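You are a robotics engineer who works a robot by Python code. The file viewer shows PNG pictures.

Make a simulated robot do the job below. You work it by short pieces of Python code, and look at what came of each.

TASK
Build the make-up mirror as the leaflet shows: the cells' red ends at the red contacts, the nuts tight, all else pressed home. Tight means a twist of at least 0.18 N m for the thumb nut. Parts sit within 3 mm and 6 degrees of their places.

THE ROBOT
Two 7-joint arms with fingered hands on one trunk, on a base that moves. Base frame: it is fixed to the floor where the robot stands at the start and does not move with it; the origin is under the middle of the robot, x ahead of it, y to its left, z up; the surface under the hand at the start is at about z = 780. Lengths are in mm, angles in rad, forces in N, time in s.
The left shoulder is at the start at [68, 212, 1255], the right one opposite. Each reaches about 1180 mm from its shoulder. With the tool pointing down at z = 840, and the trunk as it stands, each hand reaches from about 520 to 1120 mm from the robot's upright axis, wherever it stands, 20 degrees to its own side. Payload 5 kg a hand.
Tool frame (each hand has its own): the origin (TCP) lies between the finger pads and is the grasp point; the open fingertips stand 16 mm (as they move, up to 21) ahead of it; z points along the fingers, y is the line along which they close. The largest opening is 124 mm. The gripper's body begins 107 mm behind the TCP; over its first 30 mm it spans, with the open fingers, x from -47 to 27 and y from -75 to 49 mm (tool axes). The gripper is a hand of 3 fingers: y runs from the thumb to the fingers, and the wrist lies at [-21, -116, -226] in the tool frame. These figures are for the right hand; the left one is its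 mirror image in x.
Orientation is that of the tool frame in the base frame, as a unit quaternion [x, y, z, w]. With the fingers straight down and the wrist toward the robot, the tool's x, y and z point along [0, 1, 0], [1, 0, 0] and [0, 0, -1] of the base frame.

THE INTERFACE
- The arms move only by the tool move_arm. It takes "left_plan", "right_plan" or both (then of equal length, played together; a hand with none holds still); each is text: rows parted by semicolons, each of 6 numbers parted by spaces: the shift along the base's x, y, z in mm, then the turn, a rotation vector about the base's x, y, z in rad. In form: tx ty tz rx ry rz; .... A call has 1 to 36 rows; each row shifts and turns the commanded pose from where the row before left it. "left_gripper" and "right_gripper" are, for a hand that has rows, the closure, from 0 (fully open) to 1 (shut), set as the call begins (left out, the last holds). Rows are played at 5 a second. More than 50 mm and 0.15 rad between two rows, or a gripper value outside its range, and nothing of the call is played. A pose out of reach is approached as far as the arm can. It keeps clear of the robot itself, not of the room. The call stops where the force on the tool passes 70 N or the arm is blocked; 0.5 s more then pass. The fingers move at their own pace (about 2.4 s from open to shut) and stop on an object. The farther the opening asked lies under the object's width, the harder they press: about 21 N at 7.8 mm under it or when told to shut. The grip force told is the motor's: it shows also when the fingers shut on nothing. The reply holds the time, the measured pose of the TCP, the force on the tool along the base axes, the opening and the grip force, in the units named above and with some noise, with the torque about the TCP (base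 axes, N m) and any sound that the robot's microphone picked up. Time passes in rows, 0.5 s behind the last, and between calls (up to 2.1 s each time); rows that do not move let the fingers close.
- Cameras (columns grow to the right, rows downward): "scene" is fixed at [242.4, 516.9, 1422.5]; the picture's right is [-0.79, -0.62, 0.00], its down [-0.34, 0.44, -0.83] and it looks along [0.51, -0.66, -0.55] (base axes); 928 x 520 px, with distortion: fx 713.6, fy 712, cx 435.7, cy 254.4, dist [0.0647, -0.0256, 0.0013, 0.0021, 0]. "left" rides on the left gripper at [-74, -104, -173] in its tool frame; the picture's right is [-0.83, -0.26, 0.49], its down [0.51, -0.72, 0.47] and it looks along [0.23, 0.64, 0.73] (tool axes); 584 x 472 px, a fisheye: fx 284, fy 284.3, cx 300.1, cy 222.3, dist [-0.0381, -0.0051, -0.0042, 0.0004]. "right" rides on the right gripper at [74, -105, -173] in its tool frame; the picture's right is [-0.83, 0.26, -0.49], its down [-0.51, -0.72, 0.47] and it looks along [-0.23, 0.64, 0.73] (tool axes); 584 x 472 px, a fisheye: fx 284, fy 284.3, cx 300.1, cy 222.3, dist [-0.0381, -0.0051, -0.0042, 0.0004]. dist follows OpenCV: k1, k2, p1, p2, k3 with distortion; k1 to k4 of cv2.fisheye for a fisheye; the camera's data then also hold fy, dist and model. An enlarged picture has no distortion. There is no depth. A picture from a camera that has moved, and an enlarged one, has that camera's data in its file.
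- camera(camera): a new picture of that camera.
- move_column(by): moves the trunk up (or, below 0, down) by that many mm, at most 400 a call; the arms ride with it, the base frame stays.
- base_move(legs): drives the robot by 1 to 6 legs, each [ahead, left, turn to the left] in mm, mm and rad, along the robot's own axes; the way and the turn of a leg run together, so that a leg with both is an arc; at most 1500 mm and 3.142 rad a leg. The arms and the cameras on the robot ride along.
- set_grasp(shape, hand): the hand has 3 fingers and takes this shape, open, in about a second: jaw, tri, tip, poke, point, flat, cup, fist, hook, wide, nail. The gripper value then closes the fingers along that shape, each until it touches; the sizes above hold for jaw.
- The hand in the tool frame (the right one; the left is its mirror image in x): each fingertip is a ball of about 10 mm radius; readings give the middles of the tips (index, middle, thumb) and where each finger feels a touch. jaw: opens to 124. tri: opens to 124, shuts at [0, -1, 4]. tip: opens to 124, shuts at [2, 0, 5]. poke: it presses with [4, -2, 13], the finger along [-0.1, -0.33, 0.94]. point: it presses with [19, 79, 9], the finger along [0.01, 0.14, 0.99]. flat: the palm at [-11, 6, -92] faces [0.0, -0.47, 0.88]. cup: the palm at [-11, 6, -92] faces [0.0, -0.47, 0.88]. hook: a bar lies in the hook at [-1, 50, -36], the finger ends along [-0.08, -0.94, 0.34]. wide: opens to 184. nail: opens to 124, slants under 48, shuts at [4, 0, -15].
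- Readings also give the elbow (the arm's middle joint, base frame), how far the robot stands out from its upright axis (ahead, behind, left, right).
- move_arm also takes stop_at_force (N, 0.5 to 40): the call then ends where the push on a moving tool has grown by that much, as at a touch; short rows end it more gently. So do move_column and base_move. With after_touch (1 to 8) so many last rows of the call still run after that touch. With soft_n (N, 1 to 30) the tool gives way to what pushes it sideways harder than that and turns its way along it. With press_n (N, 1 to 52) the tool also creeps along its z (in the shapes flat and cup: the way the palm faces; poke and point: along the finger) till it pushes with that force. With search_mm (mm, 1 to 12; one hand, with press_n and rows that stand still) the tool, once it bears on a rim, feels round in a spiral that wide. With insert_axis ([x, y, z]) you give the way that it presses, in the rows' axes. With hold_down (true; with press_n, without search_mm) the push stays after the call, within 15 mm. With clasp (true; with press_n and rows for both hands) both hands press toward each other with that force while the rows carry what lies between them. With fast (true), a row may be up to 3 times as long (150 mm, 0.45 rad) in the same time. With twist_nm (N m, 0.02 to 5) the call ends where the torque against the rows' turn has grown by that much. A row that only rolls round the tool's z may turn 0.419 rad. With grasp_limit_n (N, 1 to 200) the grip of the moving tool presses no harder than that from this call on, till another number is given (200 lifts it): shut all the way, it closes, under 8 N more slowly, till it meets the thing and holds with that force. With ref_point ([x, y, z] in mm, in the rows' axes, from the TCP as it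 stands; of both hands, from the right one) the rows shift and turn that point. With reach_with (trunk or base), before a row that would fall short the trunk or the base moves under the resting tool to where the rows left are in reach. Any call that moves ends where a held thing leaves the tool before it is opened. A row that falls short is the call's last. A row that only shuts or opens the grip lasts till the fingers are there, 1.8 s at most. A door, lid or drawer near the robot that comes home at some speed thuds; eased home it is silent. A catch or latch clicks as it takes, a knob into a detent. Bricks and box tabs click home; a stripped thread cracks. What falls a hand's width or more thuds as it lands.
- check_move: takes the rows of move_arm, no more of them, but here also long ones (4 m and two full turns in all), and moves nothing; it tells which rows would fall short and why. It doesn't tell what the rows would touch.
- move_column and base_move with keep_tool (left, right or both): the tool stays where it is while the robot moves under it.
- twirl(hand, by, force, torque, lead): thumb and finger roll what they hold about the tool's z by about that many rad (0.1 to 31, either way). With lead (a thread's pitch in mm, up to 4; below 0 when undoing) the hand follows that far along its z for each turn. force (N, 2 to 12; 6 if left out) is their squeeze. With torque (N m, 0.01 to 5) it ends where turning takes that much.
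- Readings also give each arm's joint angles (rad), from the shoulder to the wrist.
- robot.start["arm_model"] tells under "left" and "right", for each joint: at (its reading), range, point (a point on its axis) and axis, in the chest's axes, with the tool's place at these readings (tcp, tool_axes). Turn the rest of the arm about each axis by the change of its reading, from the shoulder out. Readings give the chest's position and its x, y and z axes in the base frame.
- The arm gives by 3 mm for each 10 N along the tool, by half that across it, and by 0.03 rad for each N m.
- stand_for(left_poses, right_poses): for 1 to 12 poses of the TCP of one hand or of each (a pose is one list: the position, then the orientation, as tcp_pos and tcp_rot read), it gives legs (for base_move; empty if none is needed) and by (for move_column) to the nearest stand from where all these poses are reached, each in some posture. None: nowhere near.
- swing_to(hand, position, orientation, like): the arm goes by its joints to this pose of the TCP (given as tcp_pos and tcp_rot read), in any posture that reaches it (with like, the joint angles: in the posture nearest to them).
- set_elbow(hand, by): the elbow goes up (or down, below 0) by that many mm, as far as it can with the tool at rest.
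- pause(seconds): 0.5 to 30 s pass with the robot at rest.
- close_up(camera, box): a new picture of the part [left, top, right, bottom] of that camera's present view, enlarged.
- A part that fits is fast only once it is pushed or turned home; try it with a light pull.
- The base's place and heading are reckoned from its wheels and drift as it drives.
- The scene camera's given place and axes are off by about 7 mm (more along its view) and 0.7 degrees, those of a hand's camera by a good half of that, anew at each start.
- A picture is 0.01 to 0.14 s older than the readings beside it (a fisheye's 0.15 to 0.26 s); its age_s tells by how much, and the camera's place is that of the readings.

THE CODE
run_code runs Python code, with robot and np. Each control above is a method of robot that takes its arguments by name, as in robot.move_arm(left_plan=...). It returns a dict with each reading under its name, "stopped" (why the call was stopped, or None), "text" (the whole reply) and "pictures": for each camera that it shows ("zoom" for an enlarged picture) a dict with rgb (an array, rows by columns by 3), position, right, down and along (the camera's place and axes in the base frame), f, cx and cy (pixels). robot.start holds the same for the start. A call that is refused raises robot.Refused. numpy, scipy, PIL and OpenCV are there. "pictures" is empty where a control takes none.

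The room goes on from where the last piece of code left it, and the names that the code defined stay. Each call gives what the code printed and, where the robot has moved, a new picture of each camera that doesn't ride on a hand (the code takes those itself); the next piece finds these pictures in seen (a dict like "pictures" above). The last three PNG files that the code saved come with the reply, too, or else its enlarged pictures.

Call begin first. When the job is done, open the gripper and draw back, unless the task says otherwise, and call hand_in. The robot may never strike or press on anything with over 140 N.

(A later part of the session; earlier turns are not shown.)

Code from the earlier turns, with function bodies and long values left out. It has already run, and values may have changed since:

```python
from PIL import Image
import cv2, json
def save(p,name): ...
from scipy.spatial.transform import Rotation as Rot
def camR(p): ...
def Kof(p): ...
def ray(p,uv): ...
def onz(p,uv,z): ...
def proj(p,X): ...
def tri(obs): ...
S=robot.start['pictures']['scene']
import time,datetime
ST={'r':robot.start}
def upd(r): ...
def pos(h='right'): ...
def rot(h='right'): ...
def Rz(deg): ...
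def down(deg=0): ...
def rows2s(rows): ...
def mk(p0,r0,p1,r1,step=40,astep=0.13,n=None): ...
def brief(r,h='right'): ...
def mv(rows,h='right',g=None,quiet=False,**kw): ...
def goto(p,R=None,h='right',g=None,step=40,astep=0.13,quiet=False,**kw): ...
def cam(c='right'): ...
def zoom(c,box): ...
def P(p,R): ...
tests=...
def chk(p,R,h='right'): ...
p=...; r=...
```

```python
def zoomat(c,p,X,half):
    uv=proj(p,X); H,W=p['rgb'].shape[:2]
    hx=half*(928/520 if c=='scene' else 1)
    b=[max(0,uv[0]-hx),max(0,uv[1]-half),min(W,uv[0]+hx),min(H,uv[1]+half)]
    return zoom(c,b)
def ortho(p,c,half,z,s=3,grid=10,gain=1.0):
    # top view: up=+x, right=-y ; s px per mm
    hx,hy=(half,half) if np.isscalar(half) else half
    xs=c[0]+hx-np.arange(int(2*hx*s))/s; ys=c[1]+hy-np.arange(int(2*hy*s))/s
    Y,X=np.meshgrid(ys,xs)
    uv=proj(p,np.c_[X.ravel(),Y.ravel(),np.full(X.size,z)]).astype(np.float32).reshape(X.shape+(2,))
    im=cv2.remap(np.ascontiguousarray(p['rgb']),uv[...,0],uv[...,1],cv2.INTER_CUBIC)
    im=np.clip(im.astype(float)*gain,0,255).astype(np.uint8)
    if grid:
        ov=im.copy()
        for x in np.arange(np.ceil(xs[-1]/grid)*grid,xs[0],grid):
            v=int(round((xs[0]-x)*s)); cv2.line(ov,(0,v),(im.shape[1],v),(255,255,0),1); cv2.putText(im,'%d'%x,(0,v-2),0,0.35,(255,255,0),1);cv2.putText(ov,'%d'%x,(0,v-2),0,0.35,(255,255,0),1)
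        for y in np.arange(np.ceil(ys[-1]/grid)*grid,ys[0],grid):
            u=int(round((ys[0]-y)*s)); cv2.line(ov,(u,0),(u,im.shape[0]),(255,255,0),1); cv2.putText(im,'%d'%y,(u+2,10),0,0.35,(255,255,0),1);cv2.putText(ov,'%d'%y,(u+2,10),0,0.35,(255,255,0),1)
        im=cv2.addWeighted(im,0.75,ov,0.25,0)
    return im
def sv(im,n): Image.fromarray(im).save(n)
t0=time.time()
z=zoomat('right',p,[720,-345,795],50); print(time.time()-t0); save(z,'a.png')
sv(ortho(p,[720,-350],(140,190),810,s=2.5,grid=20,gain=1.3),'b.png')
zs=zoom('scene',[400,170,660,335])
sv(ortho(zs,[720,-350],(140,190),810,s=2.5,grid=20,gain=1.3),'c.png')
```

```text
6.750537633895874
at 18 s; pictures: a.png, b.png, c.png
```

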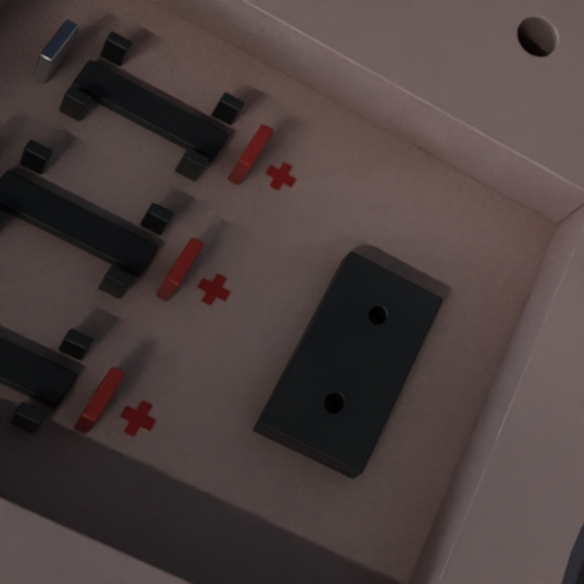

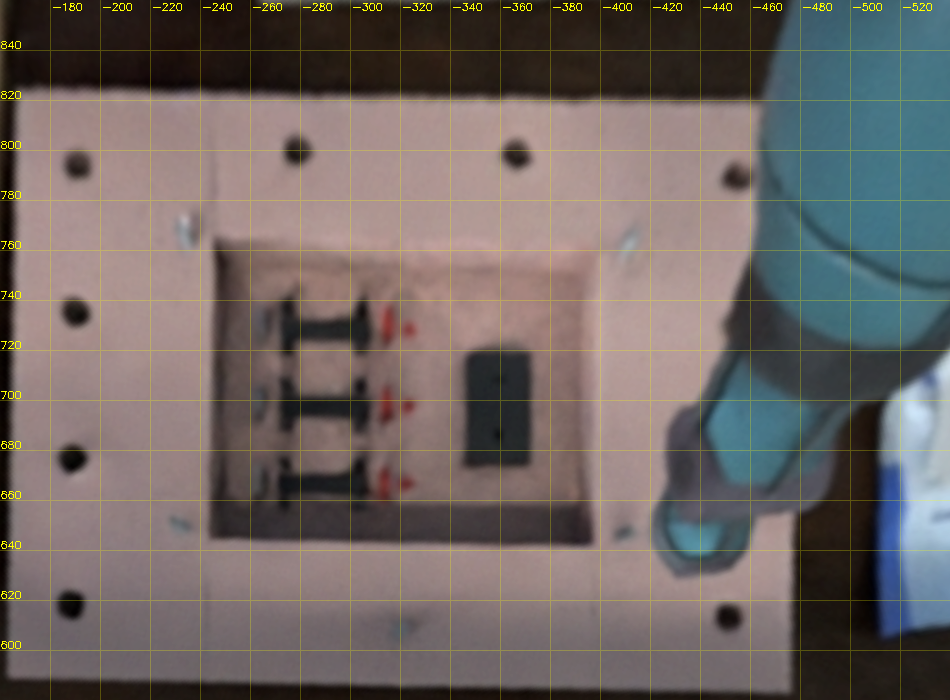

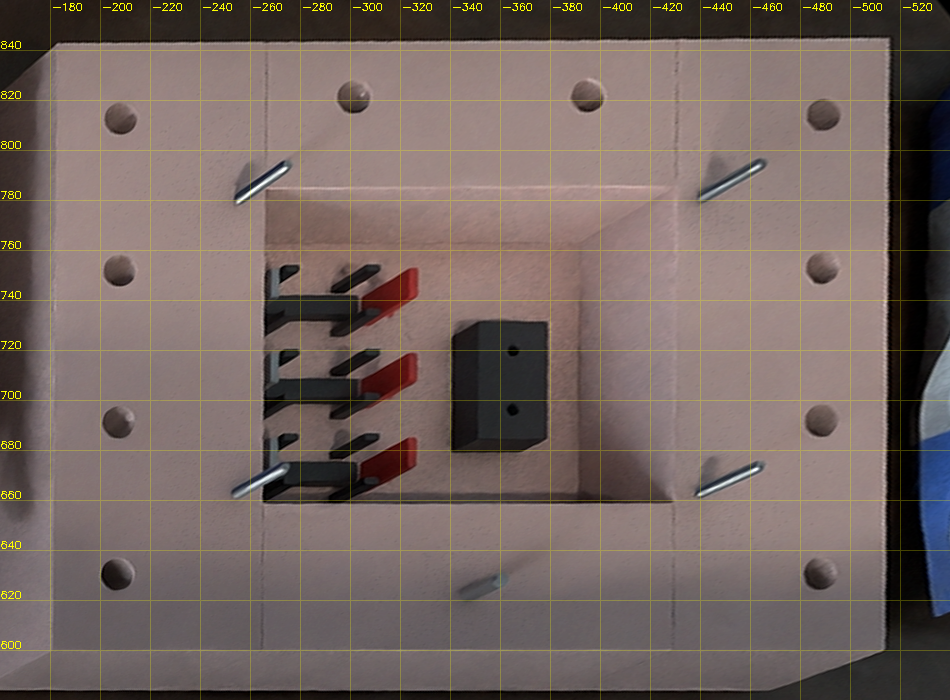

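```python
def tilt(yaw,rx=0,ry=0): return Rot.from_rotvec(np.radians([rx,ry,0]))*down(yaw)
VIEWS=[]
def snap(c='right',boxes=()):
    upd(robot.pause(seconds=0.5))
    p=cam(c); p['tcp']=pos(c) ; p['cam']=c
    return p
def basebox(p,z=810):
    pts=np.array([[x,y,z] for x in (600,710,820) for y in (-170,-320,-475)])
    uv=proj(p,pts); lo=np.maximum(uv.min(0),0); hi=np.minimum(uv.max(0),[584,472])
    return [lo[0],lo[1],hi[0],hi[1]]
poses=[([700,-380,960],tilt(0)),([740,-440,920],tilt(0)),([760,-400,930],tilt(35,0,15)),([780,-330,950],tilt(70,10,10)),([720,-250,960],tilt(90,-10,0)),([640,-400,940],tilt(-30,0,0)),([700,-380,1040],tilt(0,15,20)),([700,-300,900],tilt(20,-10,10))]
for q,R in poses: print(chk(q,R))
t0=time.time()
ims=[]
for q,R in poses:
    r=goto(q,R,quiet=True)
    if r['stopped']: print('STOP',r['stopped']); break
    p=snap(); z=zoom('right',basebox(p)); VIEWS.append((p,z)); brief(ST['r']); print(ST['r']['stands out'],z['f'],time.time()-t0)
    ims.append(cv2.resize(p['rgb'],(438,354)))
while len(ims)%4: ims.append(ims[0]*0)
sv(np.vstack([np.hstack(ims[i:i+4]) for i in range(0,len(ims),4)]),'a.png')
```

```text
every row is in reach 
every row is in reach 
every row is in reach 
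every row is in reach 
every row is in reach 
every row is in reach 
every row is in reach 
every row is in reach 
t=19.2 right [ 700.3 -380.7  960.3] rv [0.   0.   0.49] F [-0.3, 0.3, -0.5] M [0.02, 0.0, -0.03] w 123.8 gf 0.0 
[817.0, 260.0, 700.0, 770.0] 239.0 16.147542476654053
t=20.9 right [ 738.4 -438.3  919.9] rv [-0.08 -0.08  0.  ] F [0.8, 1.0, 0.5] M [0.0, 0.0, -0.02] w 123.8 gf 0.1 
[817.0, 260.0, 700.0, 763.0] 136.2 34.06717610359192
t=23.7 right [ 762.1 -400.9  928.6] rv [ 4.7  14.77 34.75] F [0.2, -0.4, 0.3] M [-0.01, -0.03, 0.0] w 123.8 gf 0.1 
[817.0, 260.0, 700.0, 751.0] 331.6 57.62858581542969
t=26.0 right [ 781.4 -329.8  951.8] rv [14.61  2.33 69.44] F [-0.1, -0.3, 0.9] M [0.0, 0.0, 0.02] w 123.8 gf 0.1 
[817.0, 260.0, 700.0, 742.0] 265.7 84.81576871871948
t=27.8 right [ 717.5 -248.8  960.8] rv [-7.48  7.84 89.65] F [0.4, -0.5, -0.9] M [0.01, 0.02, 0.02] w 123.8 gf 0.1 
[816.0, 260.0, 701.0, 729.0] 251.5 116.10118651390076
t=32.7 right [ 640.4 -400.1  939.2] rv [  0.08   0.25 -29.84] F [-0.3, 0.0, 0.7] M [0.0, -0.01, -0.03] w 123.8 gf 0.0 
[817.0, 260.0, 700.0, 772.0] 378.6 143.28192353248596
t=34.9 right [ 701.9 -380.4 1039.2] rv [15.03 20.1   0.16] F [-0.9, -1.2, -0.5] M [0.0, -0.04, -0.02] w 123.8 gf 0.0 
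[817.0, 260.0, 700.0, 761.0] 583.1 168.37471866607666
t=36.9 right [ 696.9 -298.5  899.5] rv [-8.24 11.67 19.67] F [0.5, 0.7, -0.2] M [0.01, -0.01, -0.02] w 123.8 gf 0.1 
[817.0, 260.0, 701.0, 762.0] 317.5 192.388578414917
at 37 s; pictures: scene, a.png
```

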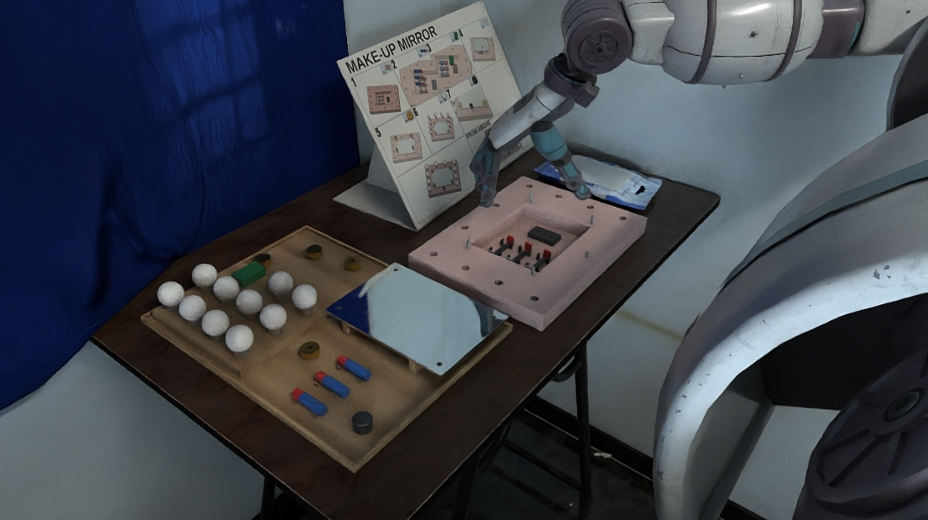

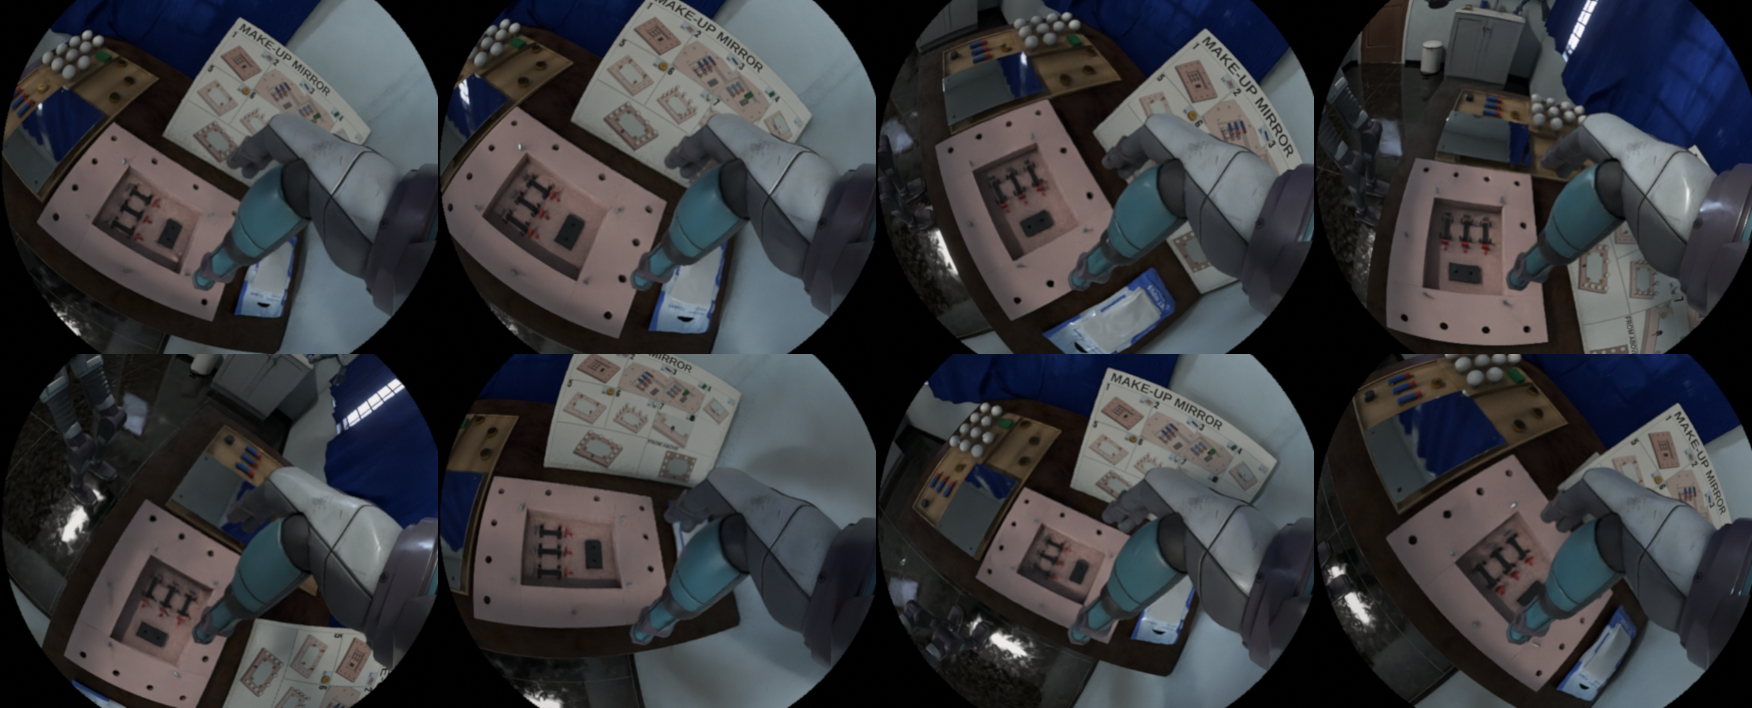

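```python
from scipy.optimize import least_squares
from scipy import ndimage as ndi
HOLES=np.array([[794,-191],[735,-190],[677,-189],[618,-188],[800,-279],[798.5,-367],[790,-455],[731,-454],[672,-453],[613,-451]],float)
HOLES=np.c_[HOLES,np.full(10,810.)]
def patch(p,X,half,s):
    xs=X[0]+half-np.arange(int(2*half*s)+1)/s; ys=X[1]+half-np.arange(int(2*half*s)+1)/s
    Y,Xx=np.meshgrid(ys,xs)
    uv=proj(p,np.c_[Xx.ravel(),Y.ravel(),np.full(Xx.size,X[2])]).astype(np.float32).reshape(Xx.shape+(2,))
    return cv2.remap(np.ascontiguousarray(p['rgb']),uv[...,0],uv[...,1],cv2.INTER_CUBIC),xs,ys
def fitcirc(pts):
    A=np.c_[2*pts,np.ones(len(pts))];s=np.linalg.lstsq(A,(pts**2).sum(1),rcond=None)[0]
    x0=np.r_[s[:2],np.sqrt(s[2]+s[0]**2+s[1]**2)]
    f=lambda x:np.linalg.norm(pts-x[:2],axis=1)-x[2]
    o=least_squares(f,x0,loss='soft_l1',f_scale=0.3*max(1,x0[2]/20)); return o.x,np.median(np.abs(f(o.x)))
def findhole(p,X,rad=6,half=22,s=4,show=None):
    im,xs,ys=patch(p,X,half,s); g=im[...,0].astype(float)
    k=int(rad*s); yy,xx=np.mgrid[-2*k:2*k+1,-2*k:2*k+1]; rr=np.hypot(xx,yy)
    T=np.where(rr<k,0.,1.).astype(np.float32); T=T[k//2:-k//2,k//2:-k//2]
    m=cv2.matchTemplate(g.astype(np.float32),T,cv2.TM_CCOEFF_NORMED); _,sc,_,loc=cv2.minMaxLoc(m)
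    c=np.array(loc,float)+(np.array(T.shape[::-1])-1)/2
    gs=ndi.gaussian_filter(g,1.0)
    for it in range(2):
        th=np.linspace(0,2*np.pi,48,endpoint=False); rs=np.arange(0.65*k,1.4*k,0.25)
        U=c[0]+np.outer(np.cos(th),rs);V=c[1]+np.outer(np.sin(th),rs)
        pr=ndi.map_coordinates(gs,[V,U],order=3,mode='nearest'); d=np.gradient(pr,axis=1)
        j=d.argmax(1); pts=np.c_[U[np.arange(48),j],V[np.arange(48),j]]
        x,res=fitcirc(pts); c=x[:2]
    Xn=np.array([xs[0]-c[1]/s,ys[0]-c[0]/s,X[2]])
    if show is not None:
        im=im.copy(); cv2.circle(im,(int(c[0]*16),int(c[1]*16)),int(x[2]*16),(0,255,0) if sc>0.8 else (255,0,0),1,cv2.LINE_AA,4); show.append(im)
    return Xn,x[2]/s,res/s,sc
OBS=[];rowsI=[]
for i,(p,z) in enumerate(VIEWS):
    sh=[]
    for j,X in enumerate(HOLES):
        Xn,rad,res,sc=findhole(p,X,show=sh)
        if sc>0.8 and res<0.35 and 5<rad<7.5: OBS.append((i,j,proj(p,Xn))); 
        print('%5.1f %5.1f r%.1f%s'%(*(Xn-X)[:2],rad,'*' if sc>0.8 and res<0.35 else ' '),end='|')
    print(); rowsI.append(np.hstack(sh))
sv(cv2.resize(np.vstack(rowsI),None,fx=0.7,fy=0.7),'a.png')
```

```text
0.2  -1.0 r5.4*|  0.2  -1.1 r5.3*| -0.4  -1.2 r5.2*|  0.0  -1.3 r5.6*|  0.0  -0.7 r5.6 | -0.2  -0.5 r4.8*| -0.6   0.2 r4.5 | 13.1  -3.7 r6.4 | -1.5 -11.9 r6.8 |  0.4  -1.9 r5.1*|
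  0.6  -1.9 r5.3*|  0.7  -2.1 r5.4*|  0.7  -1.9 r5.4*|  1.2  -1.9 r5.5*|  0.7  -1.9 r5.5*|  0.9  -1.6 r5.6*|  0.2  -1.2 r5.9*| -0.0  -1.2 r5.6*|  0.5  -1.2 r5.4*|  0.9  -2.0 r5.4*|
  1.1  -2.5 r5.2*|  1.8  -3.0 r5.1*|  1.3  -2.5 r5.3*|  2.5  -3.1 r5.4 |  1.2  -3.2 r5.2*|  1.2  -2.4 r5.3 |-14.8   0.6 r6.6 | -3.9   1.9 r5.9 |  1.2  -1.7 r5.2*|  2.2  -2.5 r5.2*|
  1.1  -0.3 r4.7*|  1.7   0.2 r4.9*|  1.3   0.1 r4.6*|  1.0   1.1 r4.9 |  1.0  -0.0 r5.4 | 14.5   4.1 r5.8 |  0.4  -0.4 r5.3*|  0.9  -0.1 r5.5*|  1.6  -0.0 r5.5*|  2.0  -1.0 r5.5*|
 12.5  10.6 r6.2 |  2.6   1.4 r5.2*|  1.9   1.1 r5.2*|  2.7   1.6 r5.1*| 13.5  -9.0 r6.2 |  2.2   0.6 r5.5*|  1.4   1.1 r5.5*|  1.9   1.3 r5.4*|  2.3   1.4 r5.4*|  2.4   0.7 r5.3*|
 -0.1  -0.8 r5.5*|  0.6  -0.9 r5.4*| -0.3  -0.4 r5.3*|  0.0  -0.6 r5.6*|  0.1  -0.7 r5.5*|  0.2  -0.5 r5.6*| -0.8  -0.1 r4.8 | -0.2   0.2 r4.4 | -0.4  -0.1 r5.0*|-14.1  12.9 r4.9 |
 -0.1   1.3 r4.7*| -0.0   1.2 r4.7*| -1.2   1.5 r5.0*| -0.5   1.5 r5.3 | -0.4   1.2 r4.9 | -1.0   0.6 r5.0*| -3.9 -10.5 r6.2 |-12.6   7.3 r4.6 |-11.7  12.0 r6.8 | 11.7  -2.1 r5.4 |
  0.7   0.6 r5.9*|  1.0   0.7 r5.8*|  0.0   0.3 r5.4*|  1.0   0.4 r5.6*| -4.3   0.4 r6.8 | -2.9   0.4 r6.0 |  5.8   7.7 r5.6 | -0.2   1.1 r5.5*|  0.8   1.0 r5.3*|  0.9  -0.1 r5.2*|
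at 37 s; pictures: a.png
```

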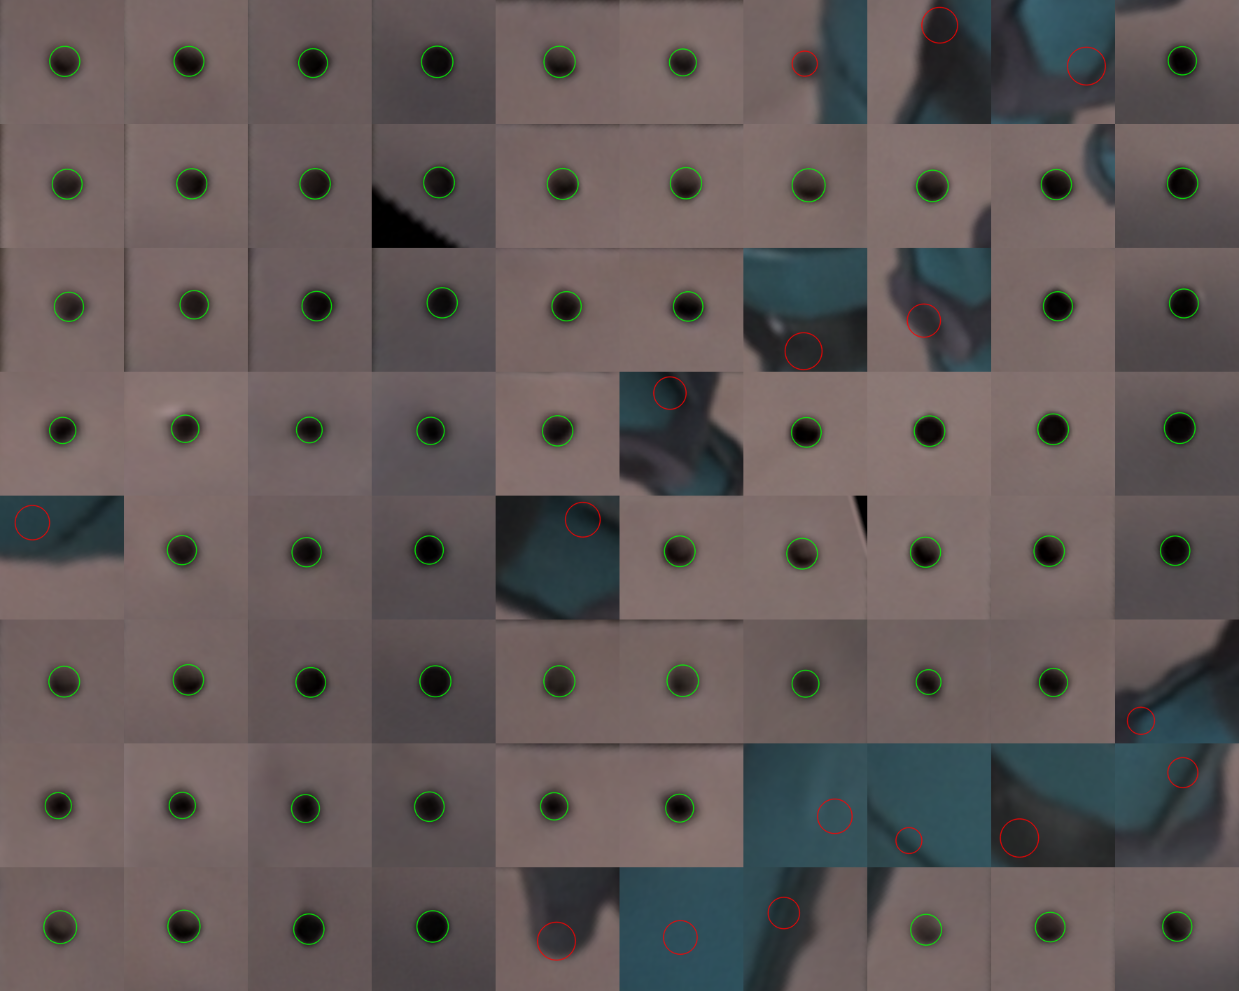

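```python
def adj(p,t,w,tw=(0,0,0),ww=(0,0,0)):
    # t,w in camera axes ; tw, ww in world axes
    q=dict(p); Rc=camR(p).T
    U,_,Vt=np.linalg.svd(Rc); Rc=U@Vt
    Rn=Rot.from_rotvec(ww).as_matrix()@Rc@Rot.from_rotvec(w).as_matrix()
    q['position']=np.array(p['position'])+Rc@np.array(t)+np.array(tw)
    q['right'],q['down'],q['along']=Rn[:,0],Rn[:,1],Rn[:,2]
    return q
def BA(views,obs,npts,X0,sp=0.7,sr=0.001):
    nv=len(views)
    def unpack(x): return x[:3],x[3:6],np.c_[x[7:7+2*npts].reshape(-1,2),np.full(npts,x[6])],x[7+2*npts:].reshape(nv,6)
    byv=[[(j,uv) for ii,j,uv in obs if ii==i] for i in range(nv)]
    def f(x):
        t,w,X,V=unpack(x); r=[t/3,w/0.006,(V[:,:3]/sp).ravel(),(V[:,3:]/sr).ravel()]
        for i in range(nv):
            if not byv[i]: continue
            q=adj(views[i],t,w,V[i,:3],V[i,3:])
            r.append(((proj(q,X[[j for j,_ in byv[i]]])-np.array([uv for _,uv in byv[i]]))/0.2).ravel())
        return np.concatenate(r)
    x0=np.r_[np.zeros(6),X0[0,2],X0[:,:2].ravel(),np.zeros(6*nv)]
    o=least_squares(f,x0,loss='soft_l1',x_scale='jac')
    sd=np.sqrt(np.diag(np.linalg.inv(o.jac.T@o.jac)))
    print('rms',np.sqrt(np.mean(o.fun[6+6*nv:]**2))*0.2,'sd',sd[:3],np.degrees(sd[3:6]),sd[6:9])
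    return unpack(o.x)
t,w,X,V=BA([p for p,z in VIEWS],OBS,10,HOLES)
print(t,np.degrees(w));print(X);print(np.c_[V[:,:3],np.degrees(V[:,3:])])
```

```text
rms 0.12075413439579517 sd [1.23 1.3  1.88] [0.16 0.15 0.22] [1.89 1.21 1.17]
[-0.47 -1.15 -0.72] [-0.12 -0.08  0.05]
[[ 796.08 -189.41  807.22]
 [ 736.78 -188.38  807.22]
 [ 677.53 -187.21  807.22]
 [ 618.49 -186.13  807.22]
 [ 802.08 -278.67  807.22]
 [ 800.55 -367.37  807.22]
 [ 790.89 -455.96  807.22]
 [ 731.47 -454.78  807.22]
 [ 672.35 -453.71  807.22]
 [ 613.11 -452.56  807.22]]
[[ 0.34  0.31 -0.09  0.01 -0.   -0.04]
 [-0.17 -0.06 -0.08  0.02  0.    0.01]
 [ 0.11  0.77  0.72  0.02 -0.01  0.  ]
 [ 0.57 -0.17  0.12 -0.01 -0.02  0.01]
 [-0.42 -0.2  -0.23 -0.01  0.01  0.  ]
 [-0.43 -0.12 -0.06 -0.02  0.02  0.01]
 [-0.    0.    0.   -0.   -0.   -0.  ]
 [ 0.04 -0.28 -0.18 -0.01 -0.   -0.02]]
at 37 s; pictures: none, as the robot has not moved
```

```python
CAL={'right':(t.copy(),w.copy()),'left':(np.zeros(3),np.zeros(3)),'scene':(np.zeros(3),np.zeros(3))}
HOLES=X.copy()
def fix(p,c):
    q=adj(p,*CAL[c]); q['raw']={k:v for k,v in p.items() if k!='rgb'}; q['cam']=c; return q
def refix(p):
    q=dict(p); q.update(p['raw']); return fix({k:v for k,v in q.items() if k!='raw'},p['cam'])
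def cam(c='right'): return fix(robot.camera(camera=c)['pictures'][c],c)
def zoom(c,box): return fix(robot.close_up(camera=c,box=[int(round(v)) for v in box])['pictures']['zoom'],c)
def campose(c='right'):
    # model of the hand camera from the last reading, no picture needed
    if c=='scene': return fix({k:v for k,v in S.items() if k!='rgb'},'scene')
    T,Rc=MOUNT[c]; Rm=rot(c).as_matrix(); M=Rm@Rc
    return fix(dict(position=pos(c)+Rm@T,right=M[:,0],down=M[:,1],along=M[:,2],f=284.,fy=284.3,cx=300.1,cy=222.3,dist=np.array([-0.0381,-0.0051,-0.0042,0.0004]),model='fisheye'),c)
p=robot.camera(camera='right')['pictures']['right']; Rm=rot().as_matrix()
MOUNT={'right':(Rm.T@(p['position']-pos()),Rm.T@camR(p).T)}
pl=robot.camera(camera='left')['pictures']['left']; Rm=rot('left').as_matrix()
MOUNT['left']=(Rm.T@(pl['position']-pos('left')),Rm.T@camR(pl).T); print(MOUNT)
def za(X,half=49,c='right'):
    uv=proj(campose(c),X); W,H=(928,520) if c=='scene' else (584,472)
    hx=half*(928/520 if c=='scene' else 1)
    u=np.clip(uv[0],hx,W-hx); v=np.clip(uv[1],half,H-half)
    return zoom(c,[u-hx,v-half,u+hx,v+half])
A1=za([698,-290,790],52); save(A1,'a.png')
r=goto([760,-380,900],tilt(0,0,0)); upd(robot.pause(seconds=0.5))
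A2=za([698,-290,790],55); save(A2,'b.png')
A2b=za([698,-365,790],49)
sv(np.hstack([ortho(q,[697,-290],(60,45),790,s=7,gain=1.8) for q in (A1,A2)]),'c.png')
```

```text
{'right': (array([  73.44, -104.38, -173.16]), array([[-0.83, -0.51, -0.23],
       [ 0.26, -0.72,  0.64],
       [-0.49,  0.47,  0.73]])), 'left': (array([ -75.6 , -105.19, -173.4 ]), array([[-0.83,  0.51,  0.23],
       [-0.26, -0.72,  0.64],
       [ 0.49,  0.47,  0.73]]))}
t=38.3 right [ 759.  -380.2  900.7] rv [-0.08 -0.24  0.08] F [0.1, -1.1, -0.4] M [0.03, -0.02, 0.04] w 123.8 gf 0.1 
    right joints allow a turn about the tool's z of: [2.443, -3.316]
at 39 s; pictures: scene, a.png, b.png, c.png
```

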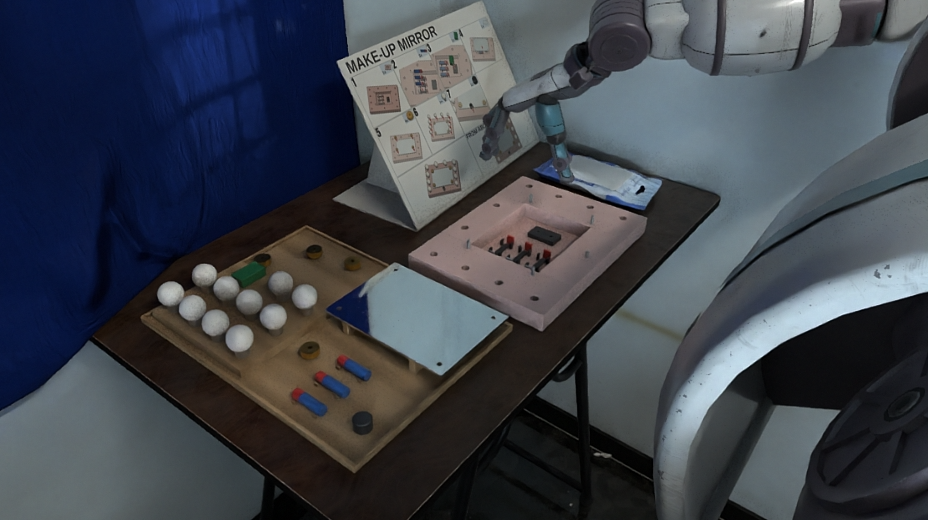

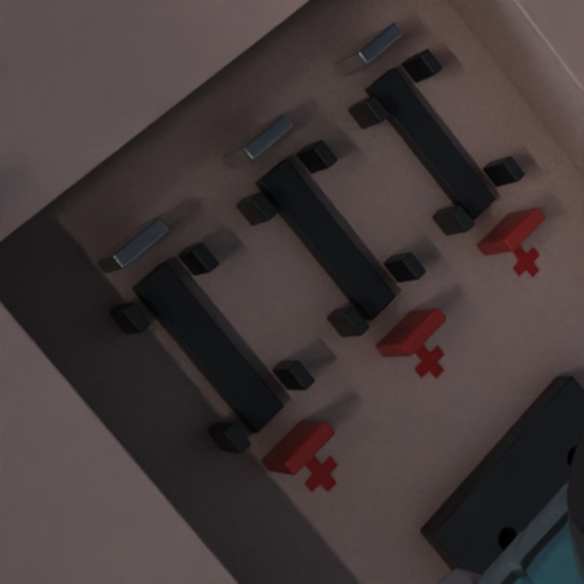

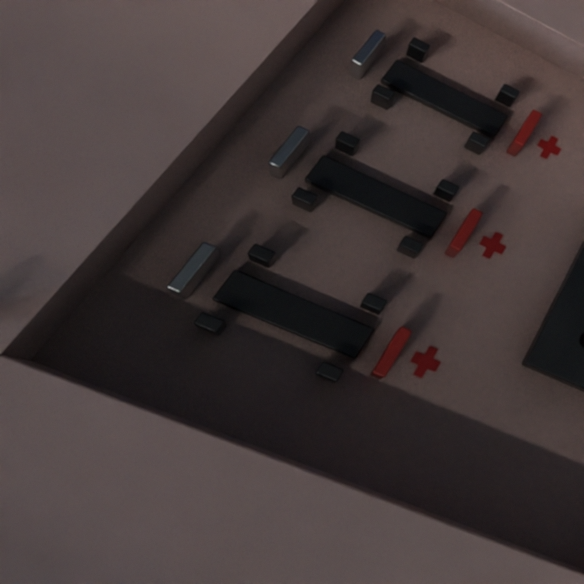

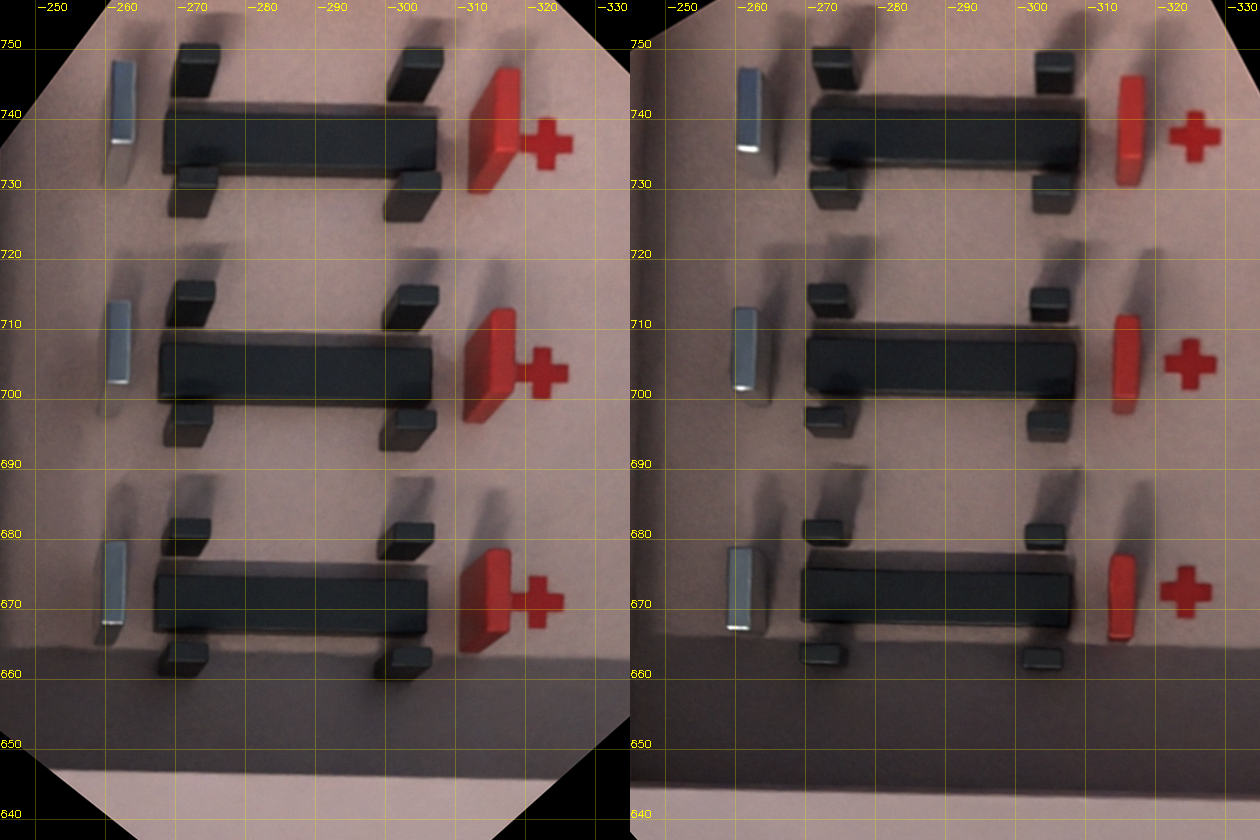

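```python
def o2uv(p,x,y,z): return proj(p,[x,y,z])
for n,a,b in [('cross',(703.7,-322.3),(705,-324.9)),('redtop',(707,-317),(706,-316)),('siltop',(708.2,-262),(707,-261.4))]:
    print(n,tri([(A1,o2uv(A1,*a,790)),(A2,o2uv(A2,*b,790))]))
print(A1['position'],A2['position'])
goto([760,-300,960],tilt(0),quiet=True)
r=goto([800,0,930],tilt(0)); upd(robot.pause(seconds=0.5))
T1=cam(); save(T1,'a.png')
T1c=za([735,95,790],60); 
sv(ortho(T1,[820,20],(230,190),790,s=2,grid=20,gain=1.5),'b.png')
sv(ortho(T1c,[725,95],(65,70),790,s=6,grid=10,gain=1.5),'c.png')
```

```text
cross (array([ 707.01, -325.51,  779.79]), [0.13325671802382005, 0.13325671802409547])
redtop (array([ 705.28, -315.76,  794.55]), [0.1603929613448452, 0.16039296134487863])
siltop (array([ 706.6 , -261.79,  793.65]), [0.3469825271430058, 0.34698252714304784])
[ 605.17 -231.92 1083.44] [ 652.64 -306.16 1072.14]
t=42.4 right [802.    0.6 930.7] rv [ 0.   -0.32  0.  ] F [-0.1, 0.2, 0.3] M [0.01, 0.0, 0.02] w 123.8 gf 0.0 
    right joints allow a turn about the tool's z of: [1.745, -4.014]
at 43 s; pictures: scene, a.png, b.png, c.png
```

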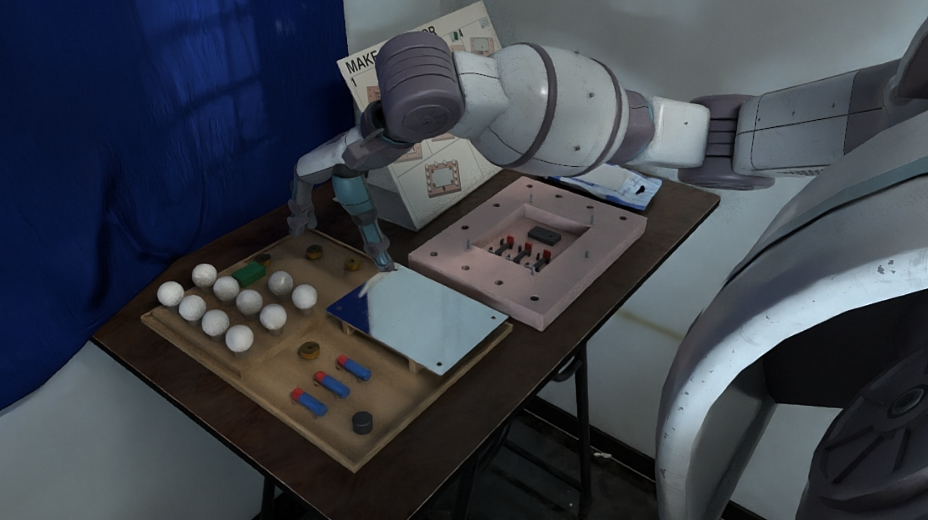

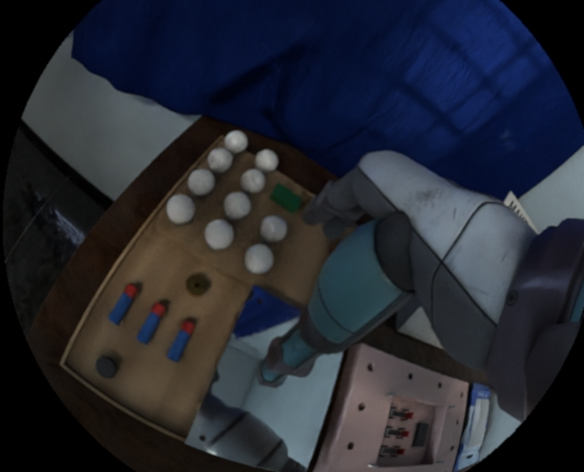

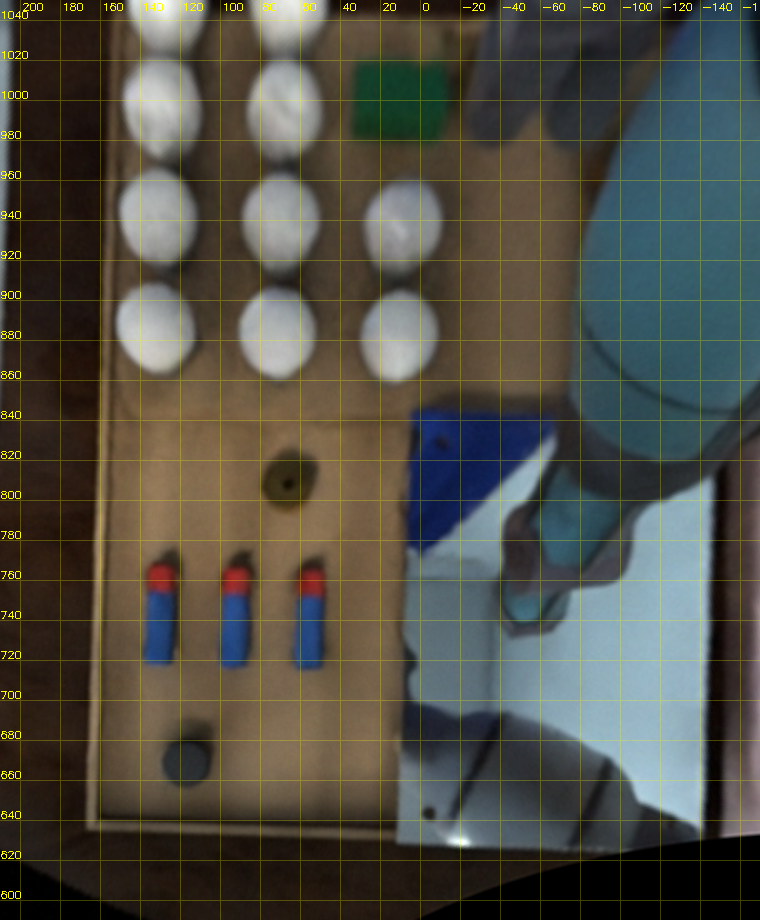

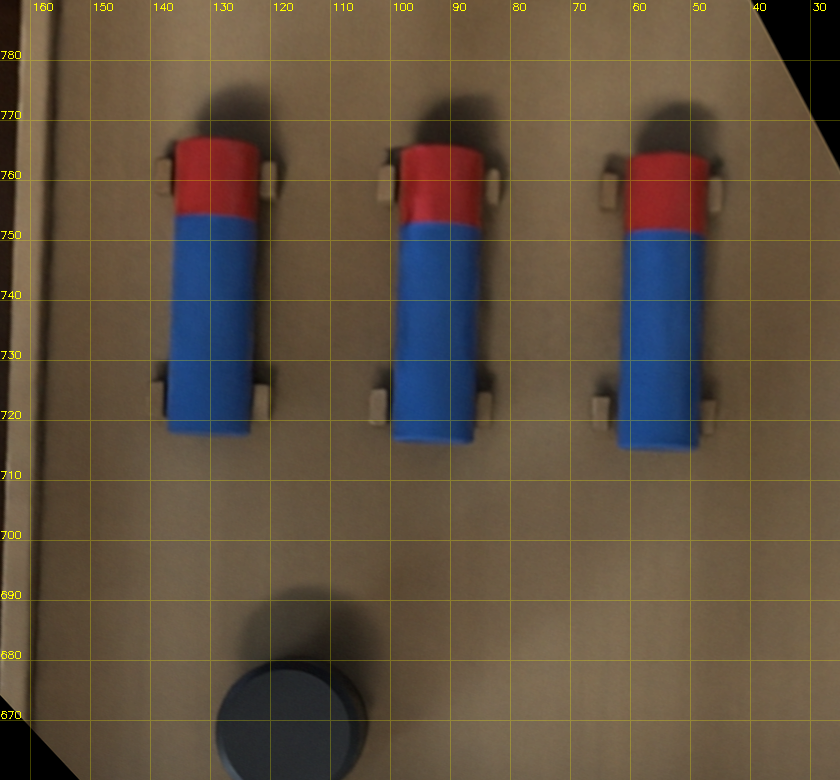

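```python
T1n=za([810,60,790],49)
r=goto([930,-60,940],tilt(30,0,0)); upd(robot.pause(seconds=0.5))
T2=cam(); save(T2,'a.png')
T2g=za([985,-10,790],49); save(T2g,'b.png')
T2c=za([735,95,790],49)
r=goto([880,-150,940],tilt(0,0,0)); upd(robot.pause(seconds=0.5))
T3=cam(); 
T3g=za([965,-60,790],60); save(T3g,'c.png')
```

```text
t=45.1 right [927.6 -60.6 938.9] rv [ 0.08 -0.08 29.74] F [-0.4, -1.2, -0.7] M [0.03, -0.02, -0.01] w 123.8 gf 0.0 
    right joints allow a turn about the tool's z of: [2.793, -2.967]
t=47.2 right [ 880.8 -150.3  939.7] rv [0.08 0.08 0.16] F [0.4, -0.7, -0.4] M [-0.01, 0.0, 0.05] w 123.8 gf 0.0 
    right joints allow a turn about the tool's z of: [2.269, -3.491]
at 48 s; pictures: scene, a.png, b.png, c.png
```

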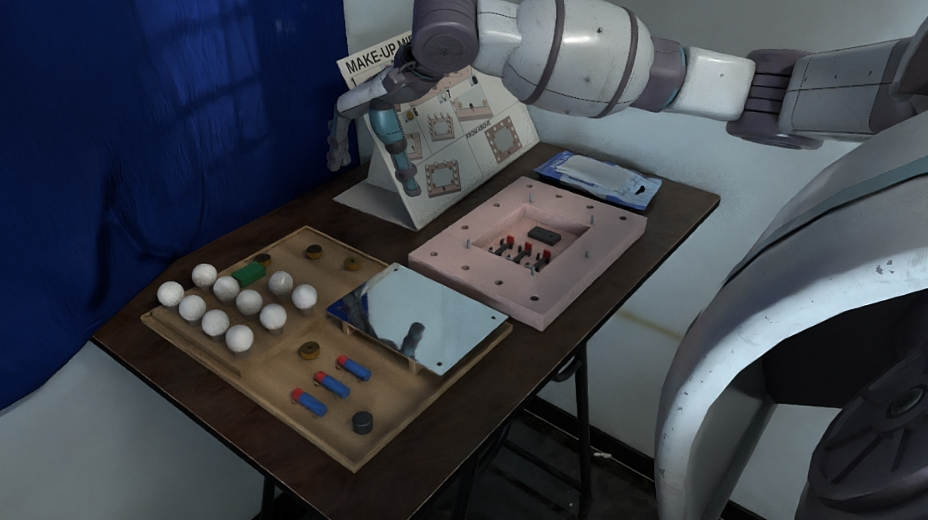

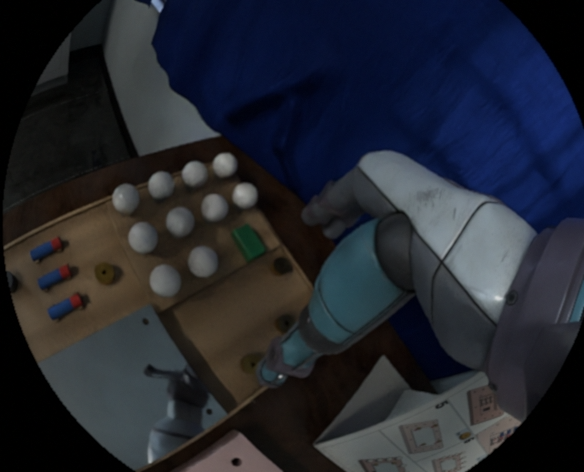

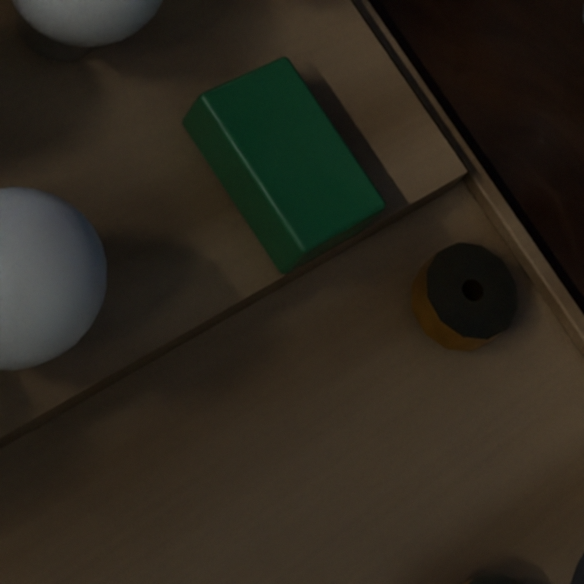

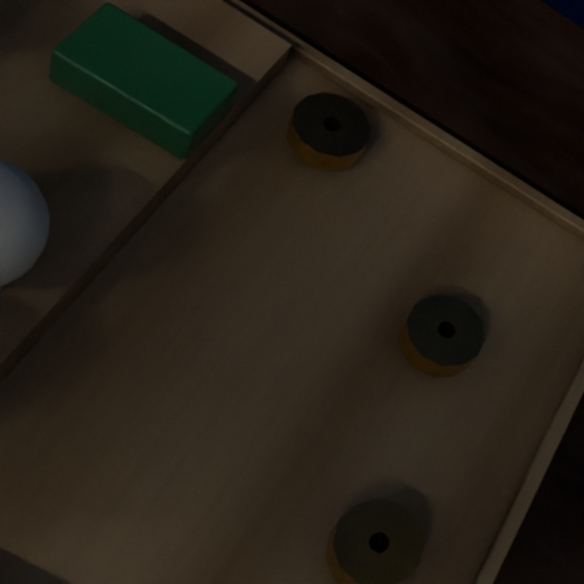

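```python
def lookpatch(p,X,half,s):
    # patch square to the line of sight at X, s px per mm
    o=np.array(p['position']); d=X-o; d/=np.linalg.norm(d)
    a=np.cross(d,[0,0,1.]); 
    if np.linalg.norm(a)<0.05: a=np.array([0,-1.,0]); a-=d*(a@d)
    a/=np.linalg.norm(a); b=np.cross(d,a)
    g=np.arange(int(2*half*s)+1)/s-half; U,V=np.meshgrid(g,g)
    Pts=X+U[...,None]*a+V[...,None]*b
    uv=proj(p,Pts.reshape(-1,3)).astype(np.float32).reshape(U.shape+(2,))
    return cv2.remap(np.ascontiguousarray(p['rgb']),uv[...,0],uv[...,1],cv2.INTER_CUBIC),a,b
def findball(p,X,rad=16.5,half=30,s=3,show=None,win=0.3):
    X=np.array(X,float)
    im,a,b=lookpatch(p,X,half,s); f=im.astype(float); g=f[...,2]*0.7+f[...,1]*0.3
    k=int(rad*s); yy,xx=np.mgrid[-k-8:k+9,-k-8:k+9]; T=(np.hypot(xx,yy)<k).astype(np.float32)
    m=cv2.matchTemplate(np.sqrt(g).astype(np.float32),T,cv2.TM_CCOEFF_NORMED); _,sc,_,loc=cv2.minMaxLoc(m)
    c=np.array(loc,float)+(np.array(T.shape[::-1])-1)/2; gs=ndi.gaussian_filter(g,1.0)
    for it in range(3):
        n=72;th=np.linspace(0,2*np.pi,n,endpoint=False); wv=win if it==0 else 0.15; rs=np.arange((1-wv)*k,(1+wv)*k,0.25)
        U=c[0]+np.outer(np.cos(th),rs);V=c[1]+np.outer(np.sin(th),rs)
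        pr=ndi.map_coordinates(gs,[V,U],order=3,mode='nearest'); d=-np.gradient(pr,axis=1)
        j=d.argmax(1); pts=np.c_[U[np.arange(n),j],V[np.arange(n),j]]
        x,res=fitcirc(pts); c=x[:2]; k=x[2]
    Xn=X+(c[0]/s-half)*a+(c[1]/s-half)*b
    if show is not None:
        im=np.clip(im*1.4,0,255).astype(np.uint8); cv2.circle(im,(int(c[0]*16),int(c[1]*16)),int(x[2]*16),(0,255,0),1,cv2.LINE_AA,4); show.append(im)
    return Xn,x[2]/s,res/s,sc
B0=[(885,132),(941,131),(997,129),(1052,127),(883,71),(939,70),(995,68),(1051,66),(882,10),(937,8)]
BULB=np.array([onz(T1,proj(T1,[x,y,790]),825) for x,y in B0])
for it in range(2):
    rowsI=[];res=[]
    for p in (T1,T2,T3):
        sh=[];res.append([findball(p,Xb,show=sh) for Xb in BULB]); rowsI.append(np.hstack(sh))
    for j in range(10):
        Xn,e=tri([(p,proj(p,res[i][j][0])) for i,p in enumerate((T1,T2,T3))]); BULB[j]=Xn
        if it: print(j,Xn,np.array(e),[round(res[i][j][1],1) for i in range(3)])
sv(cv2.resize(np.vstack(rowsI),None,fx=0.7,fy=0.7),'a.png')
ZS1=zoom('scene',[135,225,400,385]); save(ZS1,'b.png')
```

```text
0 [867.93 126.81 819.41] [0.21 1.09 1.15] [np.float64(17.1), np.float64(17.3), np.float64(17.3)]
1 [917.54 125.57 819.88] [0.15 0.9  0.83] [np.float64(16.9), np.float64(16.7), np.float64(16.8)]
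2 [966.89 123.75 820.29] [0.36 1.81 1.46] [np.float64(16.8), np.float64(16.0), np.float64(17.3)]
3 [1017.09  122.12  819.59] [0.15 1.04 0.93] [np.float64(17.1), np.float64(17.1), np.float64(17.1)]
4 [866.11  71.99 818.74] [0.2  1.   0.97] [np.float64(17.1), np.float64(17.1), np.float64(17.3)]
5 [916.3   70.42 818.78] [0.18 0.9  0.8 ] [np.float64(16.9), np.float64(17.0), np.float64(17.2)]
6 [965.72  68.76 819.49] [0.19 0.93 0.95] [np.float64(16.3), np.float64(16.8), np.float64(17.0)]
7 [1015.54   67.1   820.25] [0.76 0.91 1.4 ] [np.float64(16.4), np.float64(16.8), np.float64(16.9)]
8 [864.21  17.1  819.12] [0.3  1.31 1.11] [np.float64(17.2), np.float64(17.0), np.float64(17.3)]
9 [914.06  15.37 818.97] [0.26 1.21 1.04] [np.float64(16.7), np.float64(17.2), np.float64(17.0)]
at 48 s; pictures: a.png, b.png
```

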